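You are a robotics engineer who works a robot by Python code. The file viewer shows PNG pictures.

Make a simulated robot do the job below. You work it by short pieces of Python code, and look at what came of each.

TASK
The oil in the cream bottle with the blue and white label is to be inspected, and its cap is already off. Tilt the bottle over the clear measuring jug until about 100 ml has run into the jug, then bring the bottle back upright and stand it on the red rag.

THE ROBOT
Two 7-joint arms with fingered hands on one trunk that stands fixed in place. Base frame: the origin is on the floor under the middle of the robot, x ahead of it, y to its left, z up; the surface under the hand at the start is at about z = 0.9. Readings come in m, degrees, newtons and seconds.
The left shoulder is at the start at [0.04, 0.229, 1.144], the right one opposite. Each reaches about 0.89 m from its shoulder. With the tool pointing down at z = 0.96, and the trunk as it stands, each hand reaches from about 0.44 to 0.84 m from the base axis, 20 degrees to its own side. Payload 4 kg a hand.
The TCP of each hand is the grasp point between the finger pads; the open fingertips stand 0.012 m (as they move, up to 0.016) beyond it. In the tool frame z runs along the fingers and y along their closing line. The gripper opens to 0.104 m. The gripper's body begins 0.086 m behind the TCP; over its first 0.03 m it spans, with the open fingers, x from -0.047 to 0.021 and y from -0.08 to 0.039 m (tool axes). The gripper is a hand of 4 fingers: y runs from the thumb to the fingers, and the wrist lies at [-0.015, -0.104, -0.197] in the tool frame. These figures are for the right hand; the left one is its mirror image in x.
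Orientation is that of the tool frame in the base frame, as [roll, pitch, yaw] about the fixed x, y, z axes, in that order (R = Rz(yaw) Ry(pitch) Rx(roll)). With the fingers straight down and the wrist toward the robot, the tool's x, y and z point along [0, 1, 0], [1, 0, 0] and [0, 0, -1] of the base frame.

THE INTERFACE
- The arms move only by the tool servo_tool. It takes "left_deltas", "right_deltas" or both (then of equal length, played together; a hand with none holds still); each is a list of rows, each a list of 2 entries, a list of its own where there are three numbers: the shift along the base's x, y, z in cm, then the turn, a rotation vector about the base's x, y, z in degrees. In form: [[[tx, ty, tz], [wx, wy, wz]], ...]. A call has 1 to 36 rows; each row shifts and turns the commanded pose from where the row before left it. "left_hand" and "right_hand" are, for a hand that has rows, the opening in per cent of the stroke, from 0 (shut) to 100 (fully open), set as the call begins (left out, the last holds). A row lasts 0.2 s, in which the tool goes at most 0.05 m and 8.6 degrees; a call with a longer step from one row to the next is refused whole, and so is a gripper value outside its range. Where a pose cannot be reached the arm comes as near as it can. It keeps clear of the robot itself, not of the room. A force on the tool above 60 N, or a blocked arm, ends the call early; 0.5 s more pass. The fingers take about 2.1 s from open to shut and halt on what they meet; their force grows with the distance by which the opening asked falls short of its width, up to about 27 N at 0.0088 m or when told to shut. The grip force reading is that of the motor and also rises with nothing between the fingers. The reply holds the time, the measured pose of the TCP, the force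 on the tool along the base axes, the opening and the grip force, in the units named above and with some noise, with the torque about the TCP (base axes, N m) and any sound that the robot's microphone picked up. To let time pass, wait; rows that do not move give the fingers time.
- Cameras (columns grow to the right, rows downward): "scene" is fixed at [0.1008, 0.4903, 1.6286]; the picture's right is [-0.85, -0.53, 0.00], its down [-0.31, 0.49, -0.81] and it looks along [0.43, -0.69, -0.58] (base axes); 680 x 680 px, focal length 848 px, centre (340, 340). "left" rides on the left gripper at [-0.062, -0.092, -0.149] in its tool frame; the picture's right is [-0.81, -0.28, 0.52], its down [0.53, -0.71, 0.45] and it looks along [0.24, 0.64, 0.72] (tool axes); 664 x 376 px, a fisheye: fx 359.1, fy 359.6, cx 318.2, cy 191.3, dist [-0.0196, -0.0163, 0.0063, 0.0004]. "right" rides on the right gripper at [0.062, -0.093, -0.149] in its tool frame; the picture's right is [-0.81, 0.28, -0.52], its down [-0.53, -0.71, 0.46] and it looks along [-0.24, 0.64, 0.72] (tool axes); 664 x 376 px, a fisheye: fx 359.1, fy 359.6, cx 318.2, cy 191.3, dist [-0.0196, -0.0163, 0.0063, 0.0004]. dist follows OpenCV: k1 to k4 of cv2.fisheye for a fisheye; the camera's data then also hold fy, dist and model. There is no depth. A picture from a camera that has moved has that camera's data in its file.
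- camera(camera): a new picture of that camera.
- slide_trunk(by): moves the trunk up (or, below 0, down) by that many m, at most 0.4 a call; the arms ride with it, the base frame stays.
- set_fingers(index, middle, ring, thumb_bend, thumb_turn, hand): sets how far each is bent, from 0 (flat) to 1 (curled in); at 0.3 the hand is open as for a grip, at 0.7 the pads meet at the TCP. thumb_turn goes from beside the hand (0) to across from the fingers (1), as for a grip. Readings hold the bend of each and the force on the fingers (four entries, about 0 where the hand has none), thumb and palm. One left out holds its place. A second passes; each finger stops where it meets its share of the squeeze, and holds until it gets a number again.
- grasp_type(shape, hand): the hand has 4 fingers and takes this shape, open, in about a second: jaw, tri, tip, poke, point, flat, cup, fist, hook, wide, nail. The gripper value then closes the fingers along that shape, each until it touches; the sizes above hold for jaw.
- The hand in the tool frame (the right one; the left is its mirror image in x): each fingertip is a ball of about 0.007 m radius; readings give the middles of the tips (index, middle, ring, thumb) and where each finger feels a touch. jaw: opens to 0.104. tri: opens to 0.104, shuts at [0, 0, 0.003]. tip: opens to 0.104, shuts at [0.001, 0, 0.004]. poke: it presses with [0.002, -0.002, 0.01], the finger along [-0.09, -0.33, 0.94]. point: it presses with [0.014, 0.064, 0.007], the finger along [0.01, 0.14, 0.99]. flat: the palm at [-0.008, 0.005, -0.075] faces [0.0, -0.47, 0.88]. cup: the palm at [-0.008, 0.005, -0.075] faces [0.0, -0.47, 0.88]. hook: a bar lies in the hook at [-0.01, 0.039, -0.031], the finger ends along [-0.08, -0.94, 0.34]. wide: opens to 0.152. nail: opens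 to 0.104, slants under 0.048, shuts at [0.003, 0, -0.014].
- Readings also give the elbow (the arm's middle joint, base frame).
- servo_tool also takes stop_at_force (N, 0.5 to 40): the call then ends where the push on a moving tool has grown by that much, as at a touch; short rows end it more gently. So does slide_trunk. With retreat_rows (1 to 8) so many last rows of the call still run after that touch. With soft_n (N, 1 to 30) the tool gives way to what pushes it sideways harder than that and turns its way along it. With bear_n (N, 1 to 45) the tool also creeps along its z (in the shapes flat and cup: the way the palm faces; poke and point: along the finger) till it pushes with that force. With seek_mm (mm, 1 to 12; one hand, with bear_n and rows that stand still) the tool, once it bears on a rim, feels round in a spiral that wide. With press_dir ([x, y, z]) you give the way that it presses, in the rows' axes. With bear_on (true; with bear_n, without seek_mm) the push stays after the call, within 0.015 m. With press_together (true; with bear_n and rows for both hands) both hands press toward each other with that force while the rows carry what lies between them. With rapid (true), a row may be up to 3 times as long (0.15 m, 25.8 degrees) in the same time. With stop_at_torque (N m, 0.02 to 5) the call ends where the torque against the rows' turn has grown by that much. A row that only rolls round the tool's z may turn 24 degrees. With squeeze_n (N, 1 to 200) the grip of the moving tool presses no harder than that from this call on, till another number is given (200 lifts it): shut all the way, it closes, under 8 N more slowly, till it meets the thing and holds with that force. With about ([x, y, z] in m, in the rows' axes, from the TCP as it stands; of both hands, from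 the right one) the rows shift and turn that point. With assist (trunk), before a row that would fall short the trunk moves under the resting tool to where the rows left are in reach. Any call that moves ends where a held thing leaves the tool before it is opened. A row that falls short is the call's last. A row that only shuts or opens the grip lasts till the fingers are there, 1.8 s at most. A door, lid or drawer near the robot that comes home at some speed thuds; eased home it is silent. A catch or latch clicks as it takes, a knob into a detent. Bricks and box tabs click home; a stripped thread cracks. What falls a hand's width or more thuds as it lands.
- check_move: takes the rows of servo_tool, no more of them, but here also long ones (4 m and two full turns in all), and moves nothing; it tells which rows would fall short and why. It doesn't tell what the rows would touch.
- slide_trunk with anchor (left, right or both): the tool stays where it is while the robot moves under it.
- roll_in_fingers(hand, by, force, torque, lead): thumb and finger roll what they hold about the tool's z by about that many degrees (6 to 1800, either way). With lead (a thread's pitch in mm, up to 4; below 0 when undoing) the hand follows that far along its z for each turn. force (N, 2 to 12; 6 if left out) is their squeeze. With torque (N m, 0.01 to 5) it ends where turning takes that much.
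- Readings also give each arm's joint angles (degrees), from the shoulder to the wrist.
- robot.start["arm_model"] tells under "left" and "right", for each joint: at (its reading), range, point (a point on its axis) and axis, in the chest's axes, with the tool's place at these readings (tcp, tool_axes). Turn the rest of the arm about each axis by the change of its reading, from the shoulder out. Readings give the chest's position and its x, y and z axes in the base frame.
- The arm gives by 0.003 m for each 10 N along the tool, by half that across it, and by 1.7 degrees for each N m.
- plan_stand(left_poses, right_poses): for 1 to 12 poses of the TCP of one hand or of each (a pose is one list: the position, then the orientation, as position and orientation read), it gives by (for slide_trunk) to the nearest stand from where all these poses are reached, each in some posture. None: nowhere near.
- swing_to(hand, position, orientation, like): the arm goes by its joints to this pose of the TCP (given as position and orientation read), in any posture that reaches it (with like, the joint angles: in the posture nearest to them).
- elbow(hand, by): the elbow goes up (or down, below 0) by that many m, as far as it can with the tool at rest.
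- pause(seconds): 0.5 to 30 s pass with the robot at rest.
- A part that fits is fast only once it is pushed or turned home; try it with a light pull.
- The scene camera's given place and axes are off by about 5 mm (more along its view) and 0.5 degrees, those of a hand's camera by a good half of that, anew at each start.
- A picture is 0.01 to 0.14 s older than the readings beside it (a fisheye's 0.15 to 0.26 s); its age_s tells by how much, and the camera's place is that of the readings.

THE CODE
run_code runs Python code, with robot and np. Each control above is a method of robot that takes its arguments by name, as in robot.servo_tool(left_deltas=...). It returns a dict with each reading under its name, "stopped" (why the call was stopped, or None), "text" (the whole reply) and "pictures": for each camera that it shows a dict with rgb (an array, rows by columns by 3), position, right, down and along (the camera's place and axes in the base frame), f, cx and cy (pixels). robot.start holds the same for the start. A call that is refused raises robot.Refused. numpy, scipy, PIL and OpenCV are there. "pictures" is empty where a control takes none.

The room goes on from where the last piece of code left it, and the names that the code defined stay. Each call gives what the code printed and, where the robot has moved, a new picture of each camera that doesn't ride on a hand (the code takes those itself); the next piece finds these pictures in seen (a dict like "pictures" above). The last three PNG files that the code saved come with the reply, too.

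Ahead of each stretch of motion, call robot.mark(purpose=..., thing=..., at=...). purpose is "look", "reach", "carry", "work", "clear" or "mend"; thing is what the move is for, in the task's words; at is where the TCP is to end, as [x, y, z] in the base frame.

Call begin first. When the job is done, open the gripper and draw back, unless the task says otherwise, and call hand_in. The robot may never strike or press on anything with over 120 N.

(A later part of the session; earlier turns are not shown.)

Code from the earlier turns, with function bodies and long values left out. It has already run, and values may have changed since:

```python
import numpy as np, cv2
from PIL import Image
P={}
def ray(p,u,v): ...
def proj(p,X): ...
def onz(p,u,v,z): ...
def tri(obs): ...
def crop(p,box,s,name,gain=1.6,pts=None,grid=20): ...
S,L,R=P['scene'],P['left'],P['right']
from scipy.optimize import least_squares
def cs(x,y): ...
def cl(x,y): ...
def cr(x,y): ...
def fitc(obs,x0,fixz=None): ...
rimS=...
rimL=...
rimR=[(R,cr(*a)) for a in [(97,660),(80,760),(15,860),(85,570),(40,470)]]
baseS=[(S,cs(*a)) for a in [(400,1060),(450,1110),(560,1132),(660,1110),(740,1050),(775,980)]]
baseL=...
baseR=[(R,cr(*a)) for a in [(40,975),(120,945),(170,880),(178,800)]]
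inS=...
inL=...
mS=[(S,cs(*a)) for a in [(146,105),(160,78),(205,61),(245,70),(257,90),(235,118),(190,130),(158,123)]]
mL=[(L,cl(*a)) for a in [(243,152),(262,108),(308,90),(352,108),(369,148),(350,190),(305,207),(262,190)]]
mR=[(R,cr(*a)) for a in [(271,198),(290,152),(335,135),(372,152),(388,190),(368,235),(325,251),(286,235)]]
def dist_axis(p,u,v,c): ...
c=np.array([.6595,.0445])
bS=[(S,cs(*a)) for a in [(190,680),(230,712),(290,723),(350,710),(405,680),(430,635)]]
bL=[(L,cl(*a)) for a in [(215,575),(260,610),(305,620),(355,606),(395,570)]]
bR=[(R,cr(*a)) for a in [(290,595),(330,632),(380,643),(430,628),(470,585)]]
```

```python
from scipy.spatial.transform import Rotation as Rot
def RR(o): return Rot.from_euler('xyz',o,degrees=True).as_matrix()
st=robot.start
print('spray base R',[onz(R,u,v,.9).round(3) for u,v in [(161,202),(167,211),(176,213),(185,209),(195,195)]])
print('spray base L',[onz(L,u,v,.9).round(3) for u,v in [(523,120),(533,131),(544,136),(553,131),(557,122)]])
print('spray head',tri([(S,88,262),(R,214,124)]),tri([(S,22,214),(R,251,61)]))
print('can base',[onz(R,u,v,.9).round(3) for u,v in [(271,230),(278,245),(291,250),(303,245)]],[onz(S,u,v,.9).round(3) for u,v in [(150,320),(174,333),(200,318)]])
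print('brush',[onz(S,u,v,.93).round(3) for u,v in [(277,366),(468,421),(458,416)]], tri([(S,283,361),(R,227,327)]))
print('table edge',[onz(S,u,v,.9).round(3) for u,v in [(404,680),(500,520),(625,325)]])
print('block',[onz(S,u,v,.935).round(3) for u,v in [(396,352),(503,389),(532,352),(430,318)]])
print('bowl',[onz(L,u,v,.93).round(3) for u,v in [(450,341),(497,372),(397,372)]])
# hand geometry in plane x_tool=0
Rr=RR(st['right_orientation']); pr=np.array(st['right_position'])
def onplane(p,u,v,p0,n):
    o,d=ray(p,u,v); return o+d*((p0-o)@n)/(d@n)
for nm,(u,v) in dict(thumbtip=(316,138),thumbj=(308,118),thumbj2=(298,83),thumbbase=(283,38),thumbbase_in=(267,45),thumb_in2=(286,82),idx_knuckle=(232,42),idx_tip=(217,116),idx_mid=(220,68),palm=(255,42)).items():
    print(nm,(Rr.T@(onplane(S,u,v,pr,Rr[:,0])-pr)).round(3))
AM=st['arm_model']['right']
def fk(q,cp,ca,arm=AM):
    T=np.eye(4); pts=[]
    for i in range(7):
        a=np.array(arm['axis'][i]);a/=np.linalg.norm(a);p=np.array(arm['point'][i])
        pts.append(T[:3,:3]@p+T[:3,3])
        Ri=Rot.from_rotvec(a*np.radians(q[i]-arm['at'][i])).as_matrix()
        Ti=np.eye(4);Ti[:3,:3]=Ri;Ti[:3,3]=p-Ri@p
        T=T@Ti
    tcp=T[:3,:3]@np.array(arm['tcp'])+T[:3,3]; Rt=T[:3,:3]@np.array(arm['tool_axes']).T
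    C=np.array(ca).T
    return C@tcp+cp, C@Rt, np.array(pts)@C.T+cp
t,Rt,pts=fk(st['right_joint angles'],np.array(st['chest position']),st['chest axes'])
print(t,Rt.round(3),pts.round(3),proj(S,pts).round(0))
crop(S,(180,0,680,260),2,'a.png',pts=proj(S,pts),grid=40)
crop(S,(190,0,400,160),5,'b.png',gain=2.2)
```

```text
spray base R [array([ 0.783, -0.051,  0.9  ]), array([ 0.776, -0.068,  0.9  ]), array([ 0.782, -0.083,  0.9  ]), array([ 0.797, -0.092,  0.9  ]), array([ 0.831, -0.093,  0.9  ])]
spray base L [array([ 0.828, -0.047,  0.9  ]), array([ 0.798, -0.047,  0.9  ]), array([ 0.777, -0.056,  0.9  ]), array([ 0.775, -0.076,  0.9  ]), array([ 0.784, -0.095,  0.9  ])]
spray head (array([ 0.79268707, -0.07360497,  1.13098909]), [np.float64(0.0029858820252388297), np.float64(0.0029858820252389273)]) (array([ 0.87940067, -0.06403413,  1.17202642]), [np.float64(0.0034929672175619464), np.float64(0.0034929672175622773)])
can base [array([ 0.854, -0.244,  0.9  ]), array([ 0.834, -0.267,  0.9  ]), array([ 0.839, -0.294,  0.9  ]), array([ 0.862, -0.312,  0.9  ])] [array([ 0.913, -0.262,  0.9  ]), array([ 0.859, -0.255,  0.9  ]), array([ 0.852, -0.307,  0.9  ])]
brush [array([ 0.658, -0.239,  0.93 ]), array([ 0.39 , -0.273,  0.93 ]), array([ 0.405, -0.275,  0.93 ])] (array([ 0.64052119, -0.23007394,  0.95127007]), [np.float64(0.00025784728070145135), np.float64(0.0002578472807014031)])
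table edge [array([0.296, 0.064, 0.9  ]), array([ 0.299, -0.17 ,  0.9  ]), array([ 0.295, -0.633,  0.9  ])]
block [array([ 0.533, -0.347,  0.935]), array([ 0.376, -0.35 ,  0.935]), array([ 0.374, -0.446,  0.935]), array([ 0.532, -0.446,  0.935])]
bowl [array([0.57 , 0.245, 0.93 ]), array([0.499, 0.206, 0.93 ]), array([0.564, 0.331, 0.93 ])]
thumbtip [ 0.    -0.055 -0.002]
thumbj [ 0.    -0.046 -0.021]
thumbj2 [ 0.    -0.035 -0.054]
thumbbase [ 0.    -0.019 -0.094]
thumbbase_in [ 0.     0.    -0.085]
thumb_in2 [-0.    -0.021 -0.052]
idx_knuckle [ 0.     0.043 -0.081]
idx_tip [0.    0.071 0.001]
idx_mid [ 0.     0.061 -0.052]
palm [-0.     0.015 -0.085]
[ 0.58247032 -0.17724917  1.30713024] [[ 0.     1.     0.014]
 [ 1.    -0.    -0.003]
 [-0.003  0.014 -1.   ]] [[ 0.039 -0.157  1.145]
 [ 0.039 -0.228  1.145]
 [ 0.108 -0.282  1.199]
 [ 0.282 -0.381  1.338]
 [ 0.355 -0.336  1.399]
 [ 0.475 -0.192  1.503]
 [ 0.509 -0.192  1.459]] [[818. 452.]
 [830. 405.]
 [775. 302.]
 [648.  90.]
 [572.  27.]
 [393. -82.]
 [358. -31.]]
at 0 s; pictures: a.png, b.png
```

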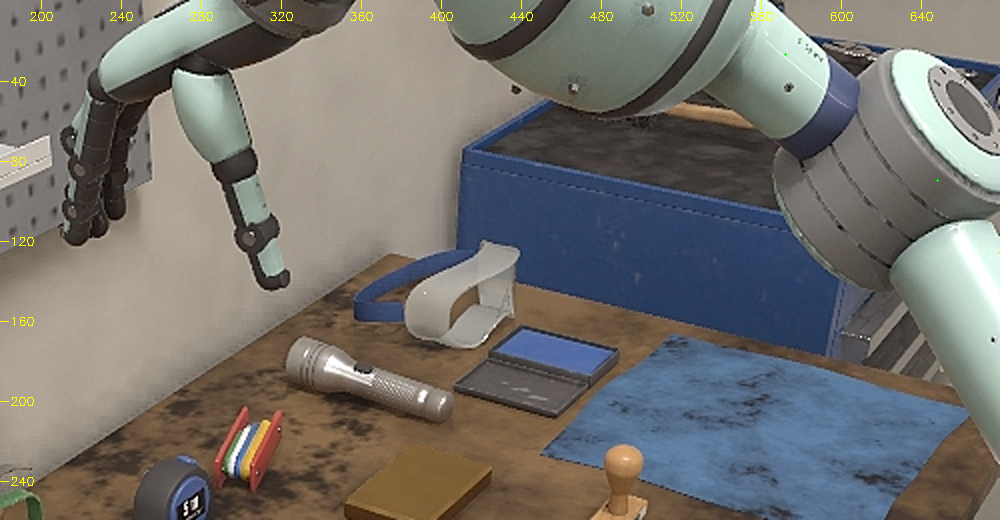

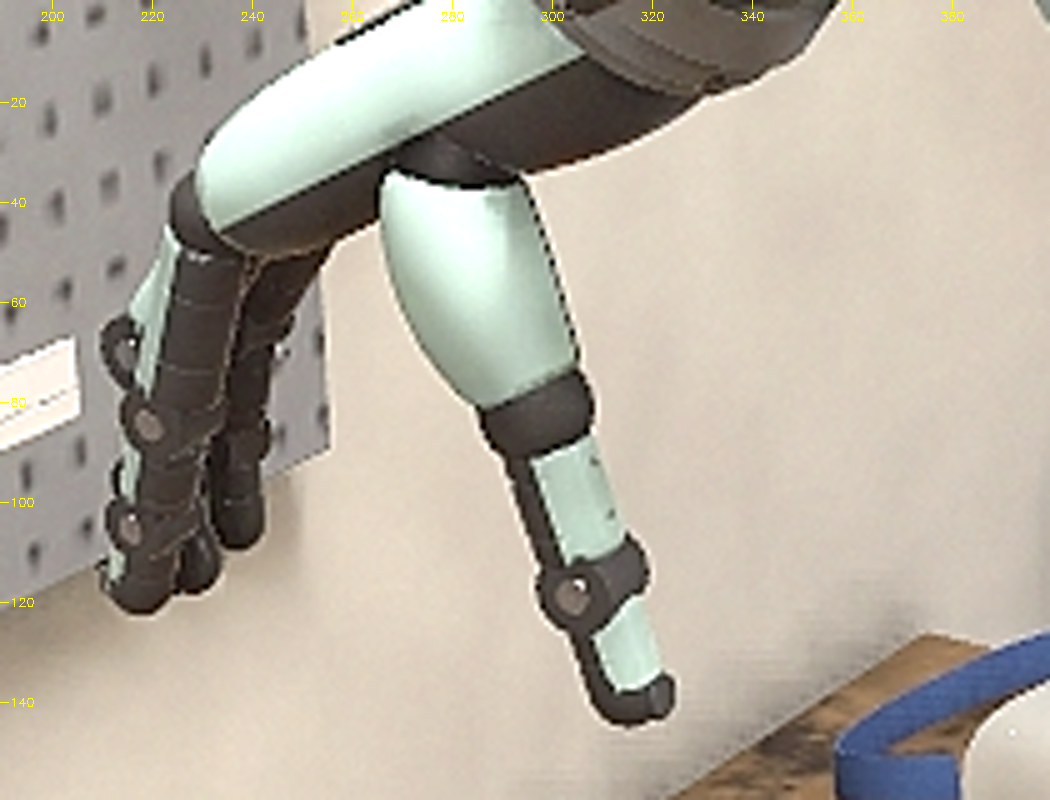

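```python
from scipy.spatial.transform import Slerp
def rv(v): return Rot.from_rotvec(np.radians(v)).as_matrix()
def Rgrasp(psi,pitch):
    c,s=np.cos(np.radians(pitch)),np.sin(np.radians(pitch))
    h=np.array([np.cos(np.radians(psi)),np.sin(np.radians(psi)),0]); up=np.array([0,0,1.])
    z=c*h-s*up; x=s*h+c*up; return np.stack([x,np.cross(z,x),z],1)
def rows_from(p0,R0,poses):
    rows=[]
    for p,Rm in poses:
        rows.append([list(map(float,(np.array(p)-p0)*100)),list(map(float,np.degrees(Rot.from_matrix(Rm@R0.T).as_rotvec())))])
        p0=np.array(p);R0=Rm
    return rows
def ease(n): 
    t=np.arange(1,n+1)/n; return (1-np.cos(np.pi*t))/2
def bez(pts,s):
    pts=[np.array(p,float) for p in pts]
    while len(pts)>1: pts=[a*(1-s)+b*s for a,b in zip(pts,pts[1:])]
    return pts[0]
def slerp(R0,R1,s): return rv(np.degrees(Rot.from_matrix(R1@R0.T).as_rotvec())*s)@R0
def mx(rows): return max(np.linalg.norm(r[0]) for r in rows),max(np.linalg.norm(r[1]) for r in rows)
def pose(r): return np.array(r['right_position']),RR(r['right_orientation'])
def show(r,keys=('clock','stopped','right_position','right_orientation','right_ft_force','right_torque','right_grip_width','right_gripper_force','right_finger forces','right_fingertips','right_joint angles','right_elbow','chest position')):
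    for k in keys: print(k,r.get(k))
B=np.array([.6595,.045]); J=np.array([.520,.092]); RAG=np.array([.462,-.112])
Rg=Rgrasp(90,20); pg=np.array([B[0],B[1]+.011,.988]); ppre=pg-.10*Rg[:,2]
p0,R0=pose(st)
path1=[(bez([p0,p0+[.02,0,-.08],ppre-.07*Rg[:,2]+[0,0,.03],ppre],s),slerp(R0,Rg,min(1,s*1.08))) for s in ease(17)]
rows1=rows_from(p0,R0,path1); print(mx(rows1))
def pourpose(th,lip,dirdeg,pg=pg,Rg=Rg,mouth=np.array([B[0],B[1],1.098]),rn=.0144):
    d=np.array([np.cos(np.radians(dirdeg)),np.sin(np.radians(dirdeg)),0]); ax=np.cross([0,0,1],d)
    Q=rv(ax*th); lip0=mouth+rn*d
    return np.array(lip)+Q@(pg-lip0),Q@Rg
d=np.array([np.cos(np.radians(150)),np.sin(np.radians(150)),0])
lip=np.array([*J,1.11])-.015*d
key=[(pg,Rg),(pg+[0,0,.05],Rg),pourpose(45,lip+[0,0,.05],150),pourpose(65,lip+[0,0,.01],150),pourpose(95,lip+[0,0,-.01],150),pourpose(45,lip+[0,0,.05],150),(np.array([.62,-.03,1.06]),Rg),(np.array([.52,-.1,1.04]),Rg),(np.array([RAG[0],RAG[1]+.011,.99]),Rg),(np.array([RAG[0],RAG[1]+.011,.99])-.09*Rg[:,2]+[0,0,.02],Rg)]
allp=path1+key
print(robot.check_move(right_deltas=rows_from(p0,R0,allp))['text'])
for p,Rm in key: print(p.round(3),'wrist',(p+Rm@[-.014,-.126,-.205]).round(3),'cam',(p+Rm@[.062,-.093,-.149]).round(3))
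bg={}
for c in ['scene','left']:
    ims=[robot.camera(camera=c) for _ in range(6)]
    bg[c]=np.mean([i['pictures'][c]['rgb'].astype(float) for i in ims],0)
    print([i['right_ft_force'] for i in ims], ims[-1]['clock'])
```

```text
(np.float64(3.3139410988239715), np.float64(6.9754941850732))
every row is in reach
right fingertips at the last pose, as now bent (base frame): [[0.517, -0.181, 1.046], [0.519, -0.186, 1.03], [0.519, -0.195, 1.015], [0.4, -0.184, 1.041]]
[0.66  0.056 0.988] wrist [ 0.534 -0.141  1.045] cam [ 0.566 -0.063  1.097]
[0.66  0.056 1.038] wrist [ 0.534 -0.141  1.095] cam [ 0.566 -0.063  1.147]
[0.611 0.051 1.089] wrist [ 0.452 -0.128  1.121] cam [ 0.456 -0.033  1.151]
[0.627 0.041 1.082] wrist [ 0.462 -0.134  1.096] cam [ 0.459 -0.034  1.109]
[0.632 0.038 1.118] wrist [ 0.467 -0.136  1.103] cam [ 0.465 -0.038  1.088]
[0.611 0.051 1.089] wrist [ 0.452 -0.128  1.121] cam [ 0.456 -0.033  1.151]
[ 0.62 -0.03  1.06] wrist [ 0.494 -0.227  1.117] cam [ 0.527 -0.149  1.169]
[ 0.52 -0.1   1.04] wrist [ 0.394 -0.297  1.097] cam [ 0.427 -0.219  1.149]
[ 0.462 -0.101  0.99 ] wrist [ 0.336 -0.298  1.047] cam [ 0.369 -0.22   1.099]
[ 0.462 -0.186  1.041] wrist [ 0.336 -0.383  1.098] cam [ 0.369 -0.304  1.15 ]
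Traceback (most recent call last):
  File "code6", line 44, in <module>
    print([i['right_ft_force'] for i in ims], ims[-1]['clock'])
           ~^^^^^^^^^^^^^^^^^^
KeyError: 'right_ft_force'
at 0 s; pictures: scene
```

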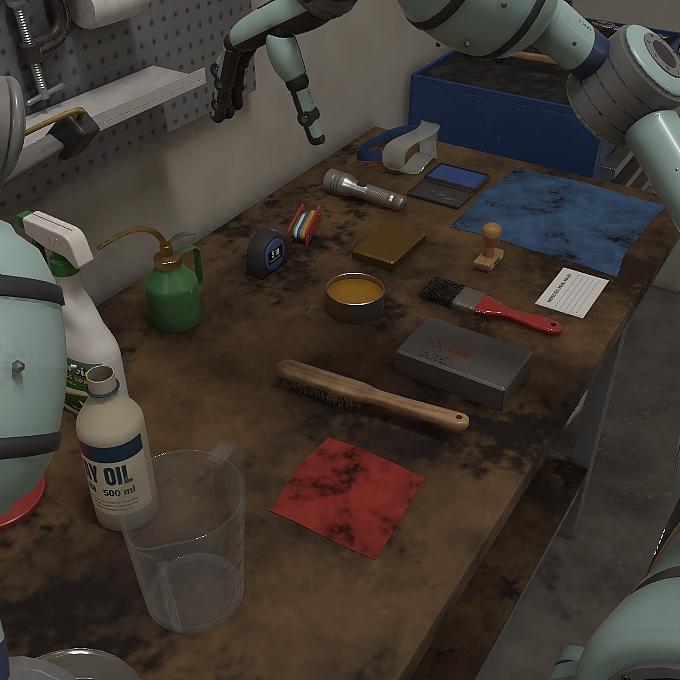

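```python
bg['left']=np.mean([robot.camera(camera='left')['pictures']['left']['rgb'].astype(float) for _ in range(6)],0)
robot.mark(purpose='reach',thing='cream oil bottle',at=[float(x) for x in pg])
r=robot.servo_tool(right_deltas=rows1,right_hand=100)
show(r); cmd=path1[-1]
R1=robot.camera(camera='right')['pictures']['right']
L1=robot.camera(camera='left')['pictures']['left']
def circ(c,z,rad,n=24): 
    a=np.linspace(0,2*np.pi,n,endpoint=False); return np.stack([c[0]+rad*np.cos(a),c[1]+rad*np.sin(a),np.full(n,z)],1)
model=np.vstack([circ(B,1.098,.0144),circ(B,1.04,.035),circ(B,.9,.035),circ(J,1.052,.058),circ(J,.9,.049)])
crop(R1,(0,0,664,376),2,'a.png',pts=proj(R1,model),grid=40)
crop(L1,(332,0,664,376),3,'b.png',pts=proj(L1,model),grid=40)
```

```text
clock 4.5
stopped None
right_position [0.6571, -0.0395, 1.0228]
right_orientation [-179.7, -69.9, 90.0]
right_ft_force [0.5, -0.2, 0.2]
right_torque [0.04, 0.01, -0.01]
right_grip_width 0.1035
right_gripper_force 0.1
right_finger forces [0.1, 0.0, 0.0, 0.0, 0.1, 0.0]
right_fingertips [[0.0059, 0.058, 0.0032], [-0.0108, 0.0598, 0.0043], [-0.0276, 0.0588, -0.0003], [0.0004, -0.059, 0.0025]]
right_joint angles [75.3, 43.1, -79.0, 91.8, -88.1, 17.1, -116.0]
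right_elbow [0.3043, -0.4444, 1.0874]
chest position [0.0158, -0.0004, 1.1477]
at 4 s; pictures: scene, a.png, b.png
```

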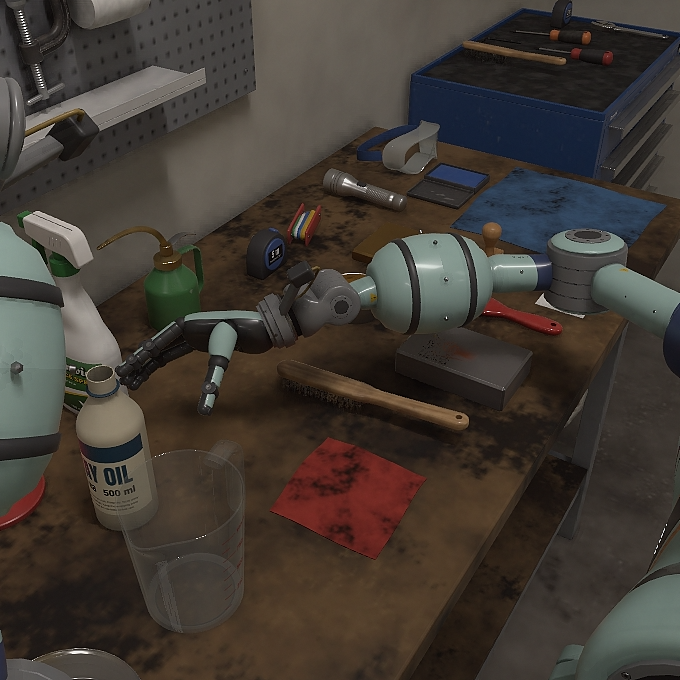

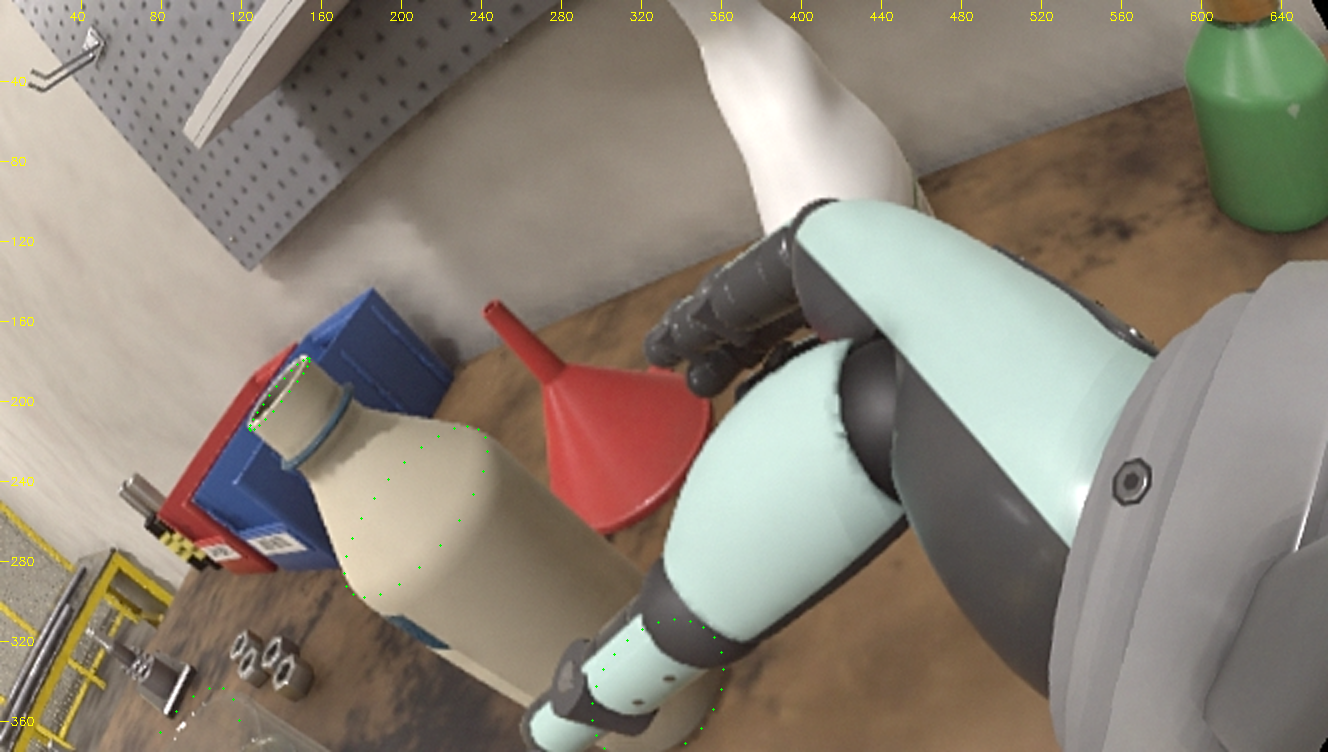

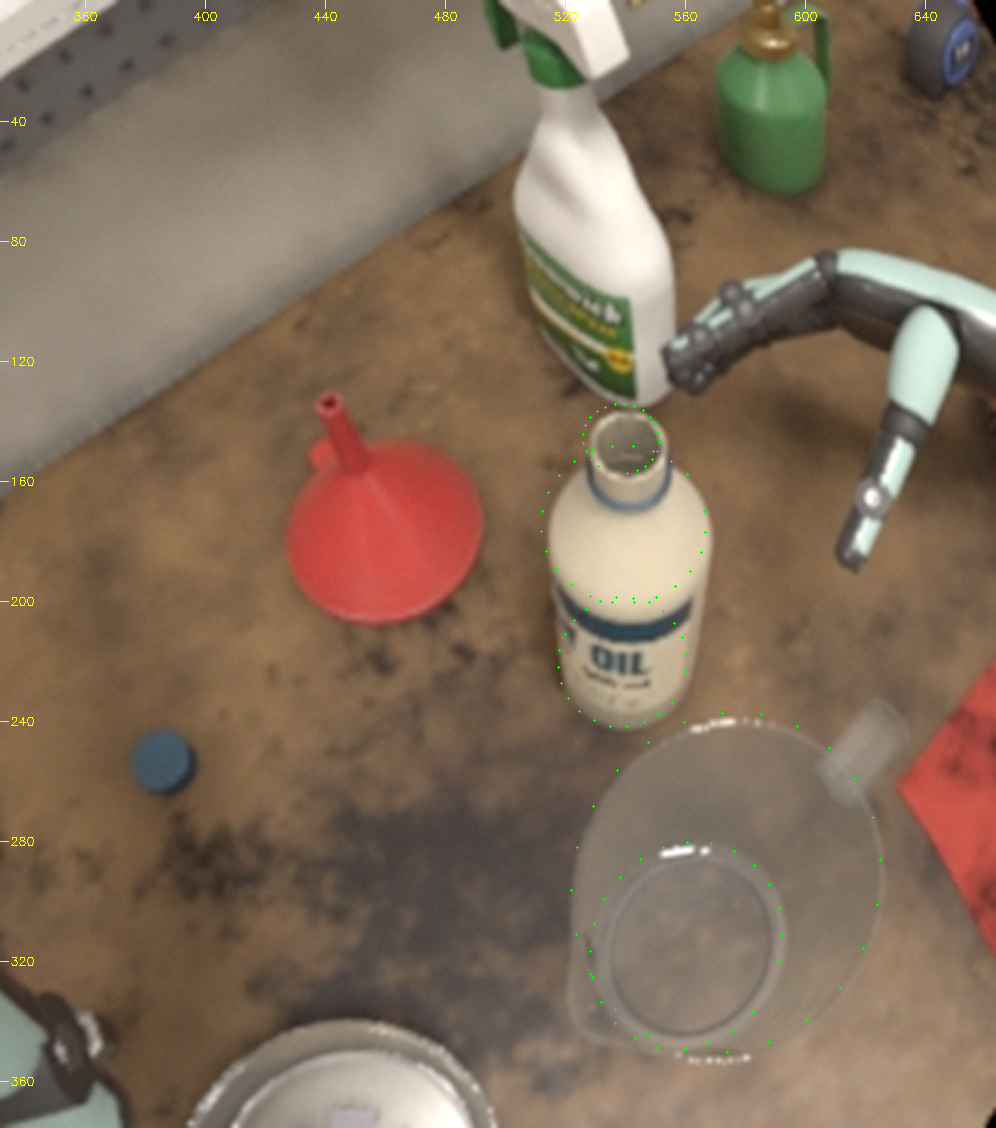

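```python
pm,Rm=pose(r)
path2=[(pm+(pg-pm)*s,slerp(Rm,Rg,s)) for s in ease(8)]
rows2=rows_from(pm,Rm,path2)
Z=[[0,0,0],[0,0,0]]
r=robot.servo_tool(right_deltas=rows2)
show(r,('stopped','right_position','right_orientation','right_ft_force','right_finger forces'))
if r['stopped'] is None and np.linalg.norm(pose(r)[0]-pg)<.005:
    r=robot.servo_tool(right_deltas=[Z],right_hand=0,squeeze_n=20)
    print(r['text'])
R2=robot.camera(camera='right')['pictures']['right']
L2=robot.camera(camera='left')['pictures']['left']
crop(R2,(0,0,664,376),2,'a.png',pts=proj(R2,model),grid=40)
crop(L2,(450,60,664,376),4,'b.png',pts=proj(L2,model),grid=40)
```

```text
stopped None
right_position [0.6595, 0.0567, 0.9883]
right_orientation [-179.9, -69.9, 90.0]
right_ft_force [-0.4, 0.6, -0.1]
right_finger forces [0.0, 0.0, 0.1, 0.1, 0.0, 0.0]
clock: 8.6
left_position: [0.5777, 0.2385, 1.2764]
left_orientation: [-179.9, -0.2, 90.1]
left_ft_force: [0.3, -0.3, -0.1]
left_mean force: [-0.08, 0.19, 0.03]
left_torque: [0.01, 0.0, 0.02]
left_grip_width: 0.1036
left_gripper_force: 0.0
left_shape: jaw
left_bend: [0.3, 0.3, 0.3, 0.3, 0.97]
left_finger forces: [0.0, 0.0, 0.0, 0.0, 0.1, 0.1]
left_fingertips: [[-0.0057, 0.0583, 0.0026], [0.0107, 0.0585, 0.0031], [0.0278, 0.0592, -0.0002], [-0.0003, -0.0585, 0.0023]]
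left_joint angles: [102.3, 33.4, -45.2, 83.5, 62.9, -115.4, 35.5]
left_elbow: [0.3285, 0.4002, 1.2278]
right_position: [0.6591, 0.0567, 0.9884]
right_orientation: [179.9, -69.9, 90.2]
right_ft_force: [-1.6, 0.6, 0.0]
right_mean force: [0.03, 0.06, 0.04]
right_torque: [0.01, -0.05, 0.0]
right_grip_width: 0.0561
right_gripper_force: 19.9
right_shape: jaw
right_bend: [0.5, 0.48, 0.46, 0.47, 1.0]
right_finger forces: [5.5, 2.5, 1.3, 0.1, 10.3, 0.1]
right_fingertips: [[0.006, 0.0331, 0.0051], [-0.0109, 0.0344, 0.0039], [-0.027, 0.0381, -0.0005], [-0.0005, -0.0371, 0.0028]]
right_touch: [[0.0061, 0.0281, 0.0023], [-0.0117, 0.0299, 0.0018], [-0.0279, 0.0344, -0.0012], [0.0006, -0.0324, -0.0012]]
right_joint angles: [71.0, 30.1, -77.5, 87.6, -119.5, 17.9, -89.6]
right_elbow: [0.339, -0.3729, 1.0491]
right joints allow a turn about the tool's z of: [110.0, -90.0]
trunk travel left (down, up): [-0.35, 0.157]
chest position: [0.016, 0.0004, 1.1433]
chest axes: [[0.9999, 0.0, -0.0135], [0.0, 1.0, 0.0], [0.0135, 0.0, 0.9999]]
at 9 s; pictures: scene, a.png, b.png
```

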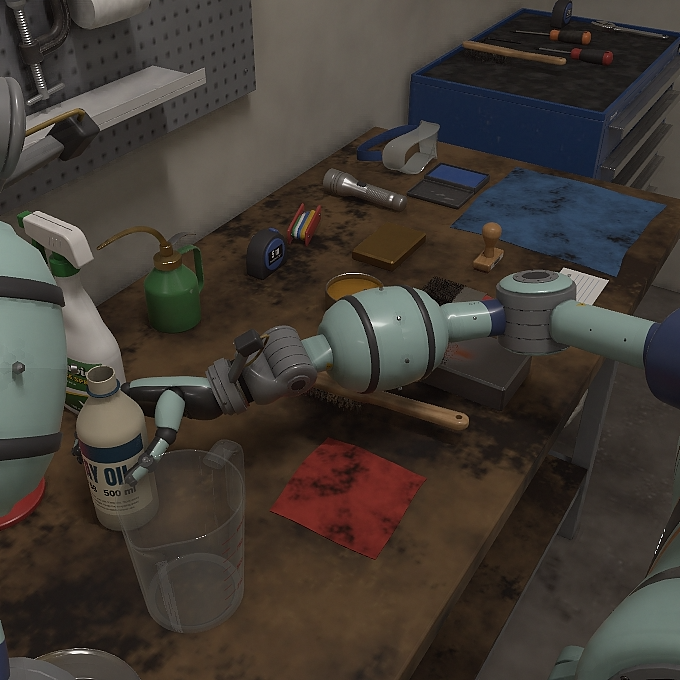

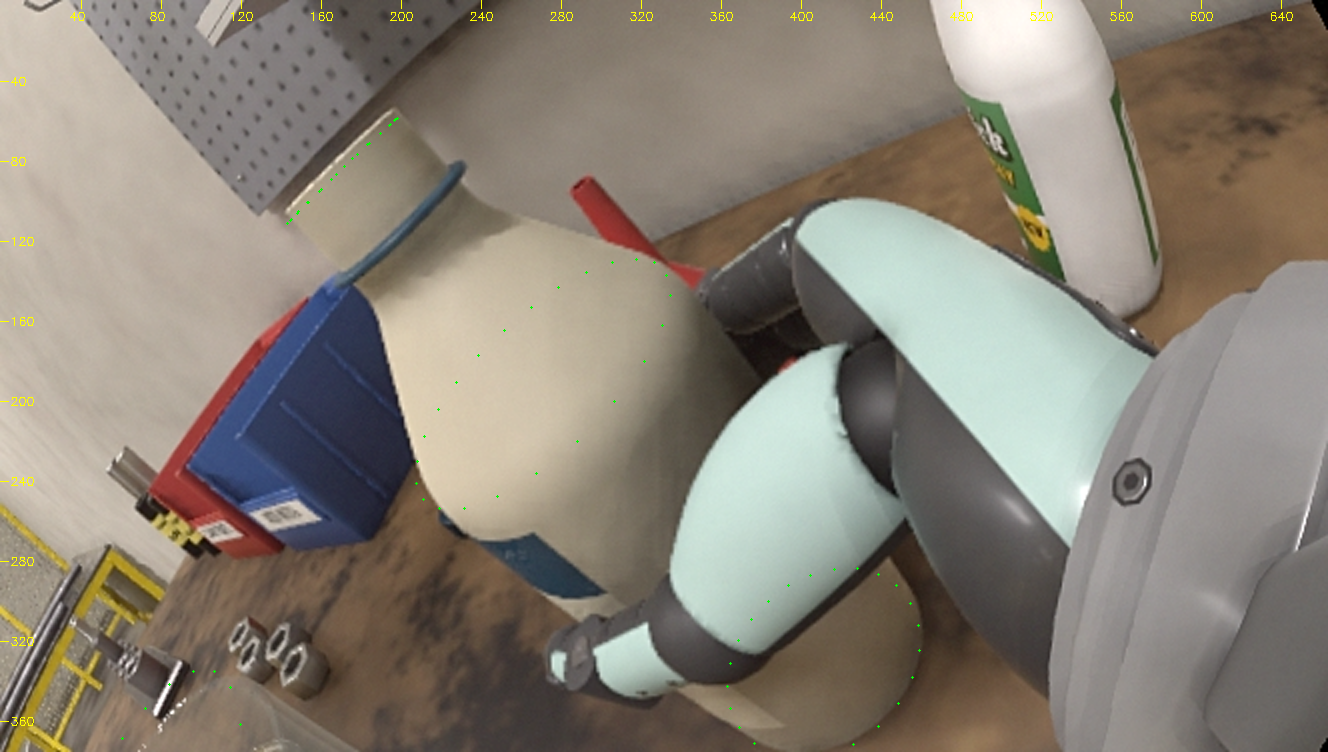

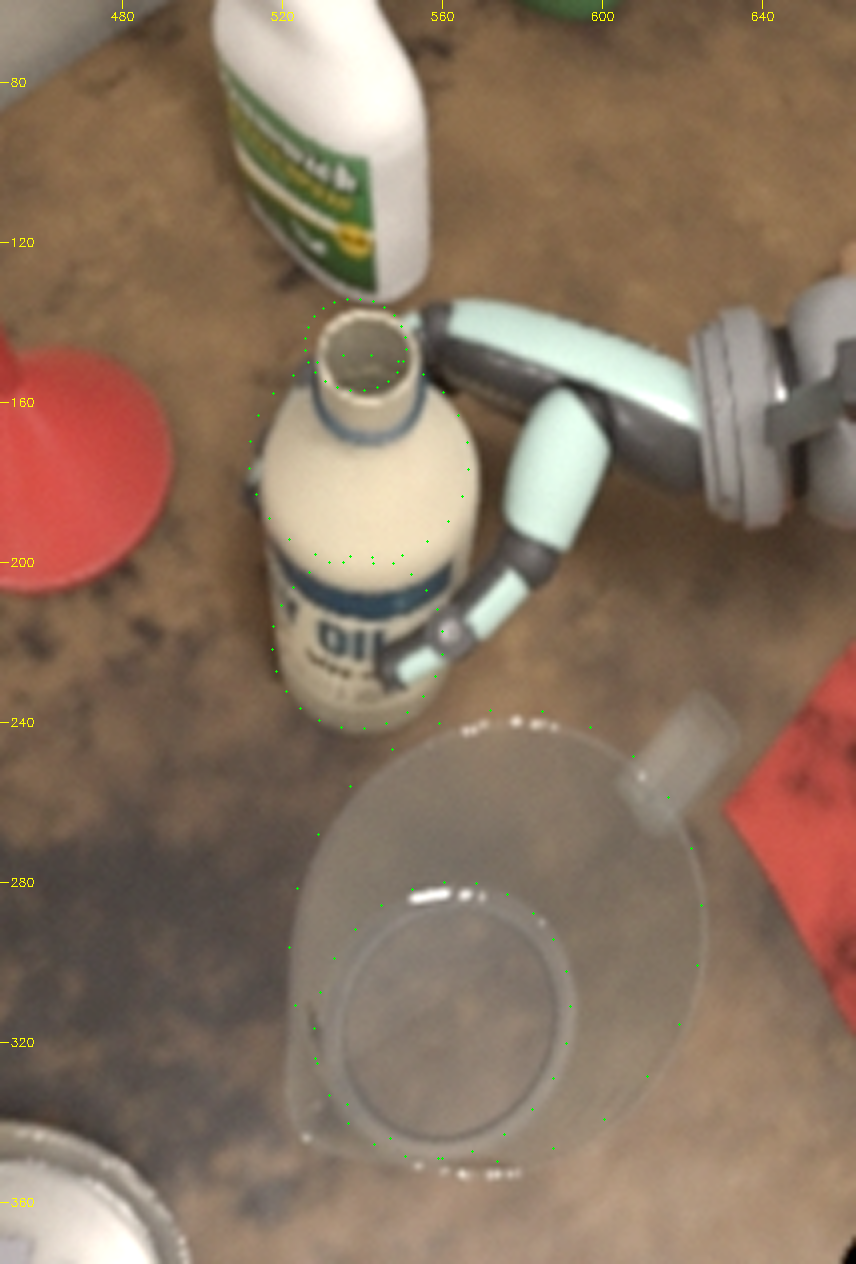

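```python
pgm,Rgm=pose(r)
robot.mark(purpose='carry',thing='cream oil bottle',at=[0.612,0.05,1.09])
path3=[(pgm+np.array([0,0,.06])*s,Rgm) for s in ease(7)]
r=robot.servo_tool(right_deltas=[Z]+rows_from(pgm,Rgm,path3)+[Z]*4,right_hand=0,squeeze_n=27)
KEYS=('clock','stopped','right_position','right_orientation','right_ft_force','right_mean force','right_torque','right_grip_width','right_gripper_force','right_finger forces','right_touch','right_joint angles','right_elbow','sound')
show(r,KEYS)
R3=robot.camera(camera='right')['pictures']['right']
L3=robot.camera(camera='left')['pictures']['left']
bm=np.vstack([circ(B,1.099,.0144),circ(B,1.035,.035),circ(B,.9,.035)])
bm_t=(bm-pgm)@Rgm
jm=np.vstack([circ(J,1.052,.058),circ(J,.9,.049)])
def overlay(r): 
    p,Rm=pose(r); return np.vstack([bm_t@Rm.T+p,jm])
crop(R3,(0,0,664,376),2,'a.png',pts=proj(R3,overlay(r)),grid=40)
crop(L3,(450,20,664,376),3,'b.png',pts=proj(L3,overlay(r)),grid=40)
```

```text
clock 11.2
stopped None
right_position [0.6616, 0.0577, 1.0474]
right_orientation [-179.6, -70.0, 89.7]
right_ft_force [-0.2, -0.5, -4.1]
right_mean force [-0.1, -0.11, -5.04]
right_torque [0.13, 0.04, -0.01]
right_grip_width 0.0461
right_gripper_force 26.6
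right_finger forces [24.0, 7.9, 4.1, 0.0, 35.1, 0.0]
right_touch [[0.0082, 0.0344, -0.0222], [-0.0126, 0.0264, 0.0024], [-0.0281, 0.0308, -0.0027], [-0.0009, -0.033, -0.0131]]
right_joint angles [77.0, 30.9, -76.7, 89.8, -115.6, 22.4, -88.1]
right_elbow [0.343, -0.3812, 1.0797]
sound None
at 11 s; pictures: scene, a.png, b.png
```

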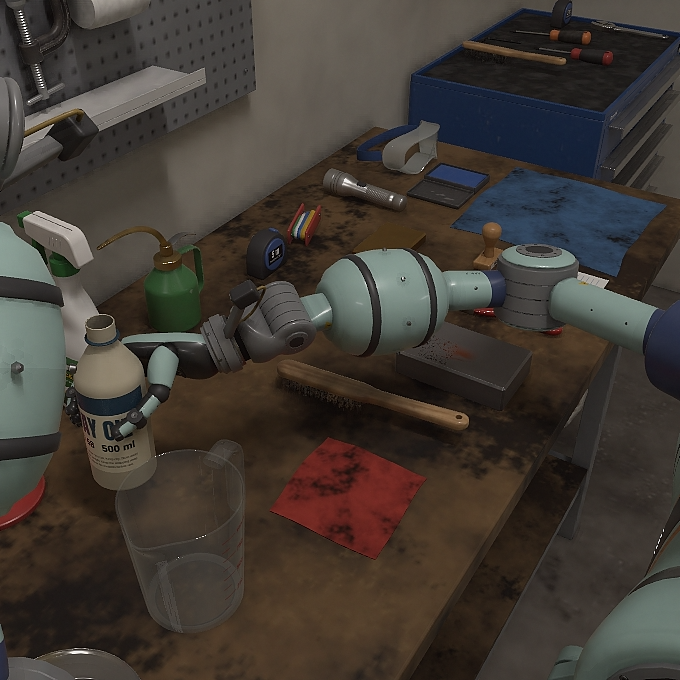

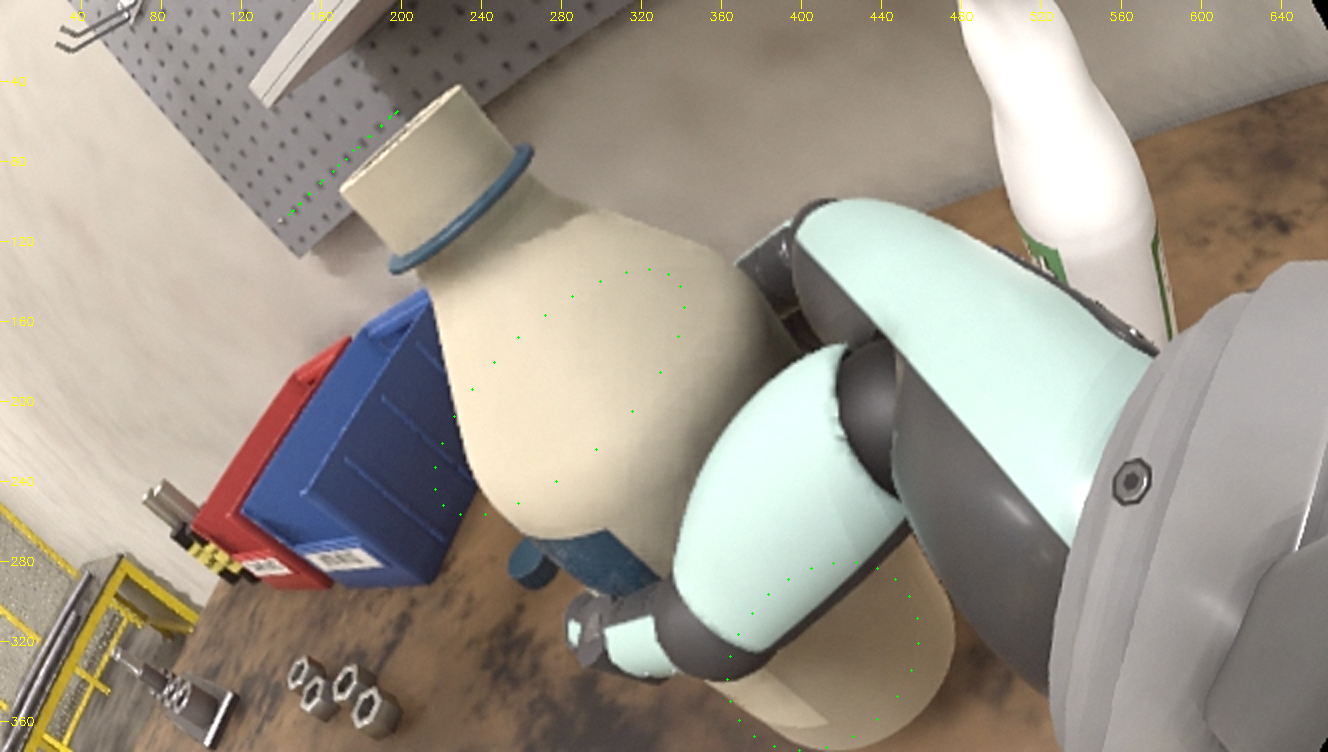

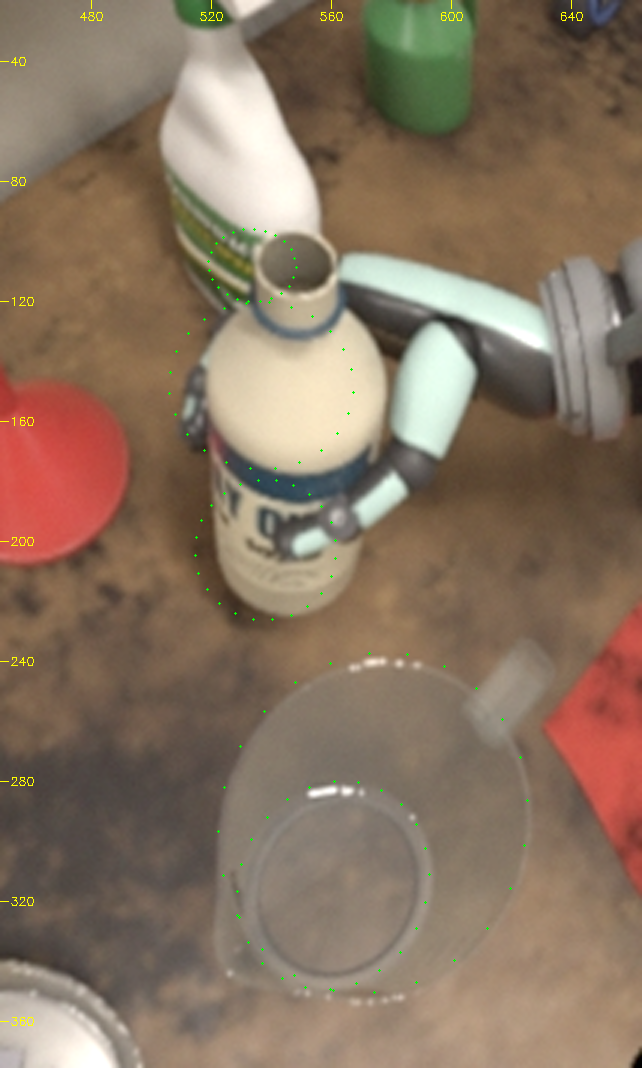

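```python
r3=r; S3=seen['scene']
crop(R3,(150,20,420,290),4,'a.png',grid=20)
crop(L3,(500,80,600,240),7,'b.png',grid=10)
crop(S3,(60,300,180,500),6,'c.png',grid=10)
```

```text
at 11 s; pictures: a.png, b.png, c.png
```

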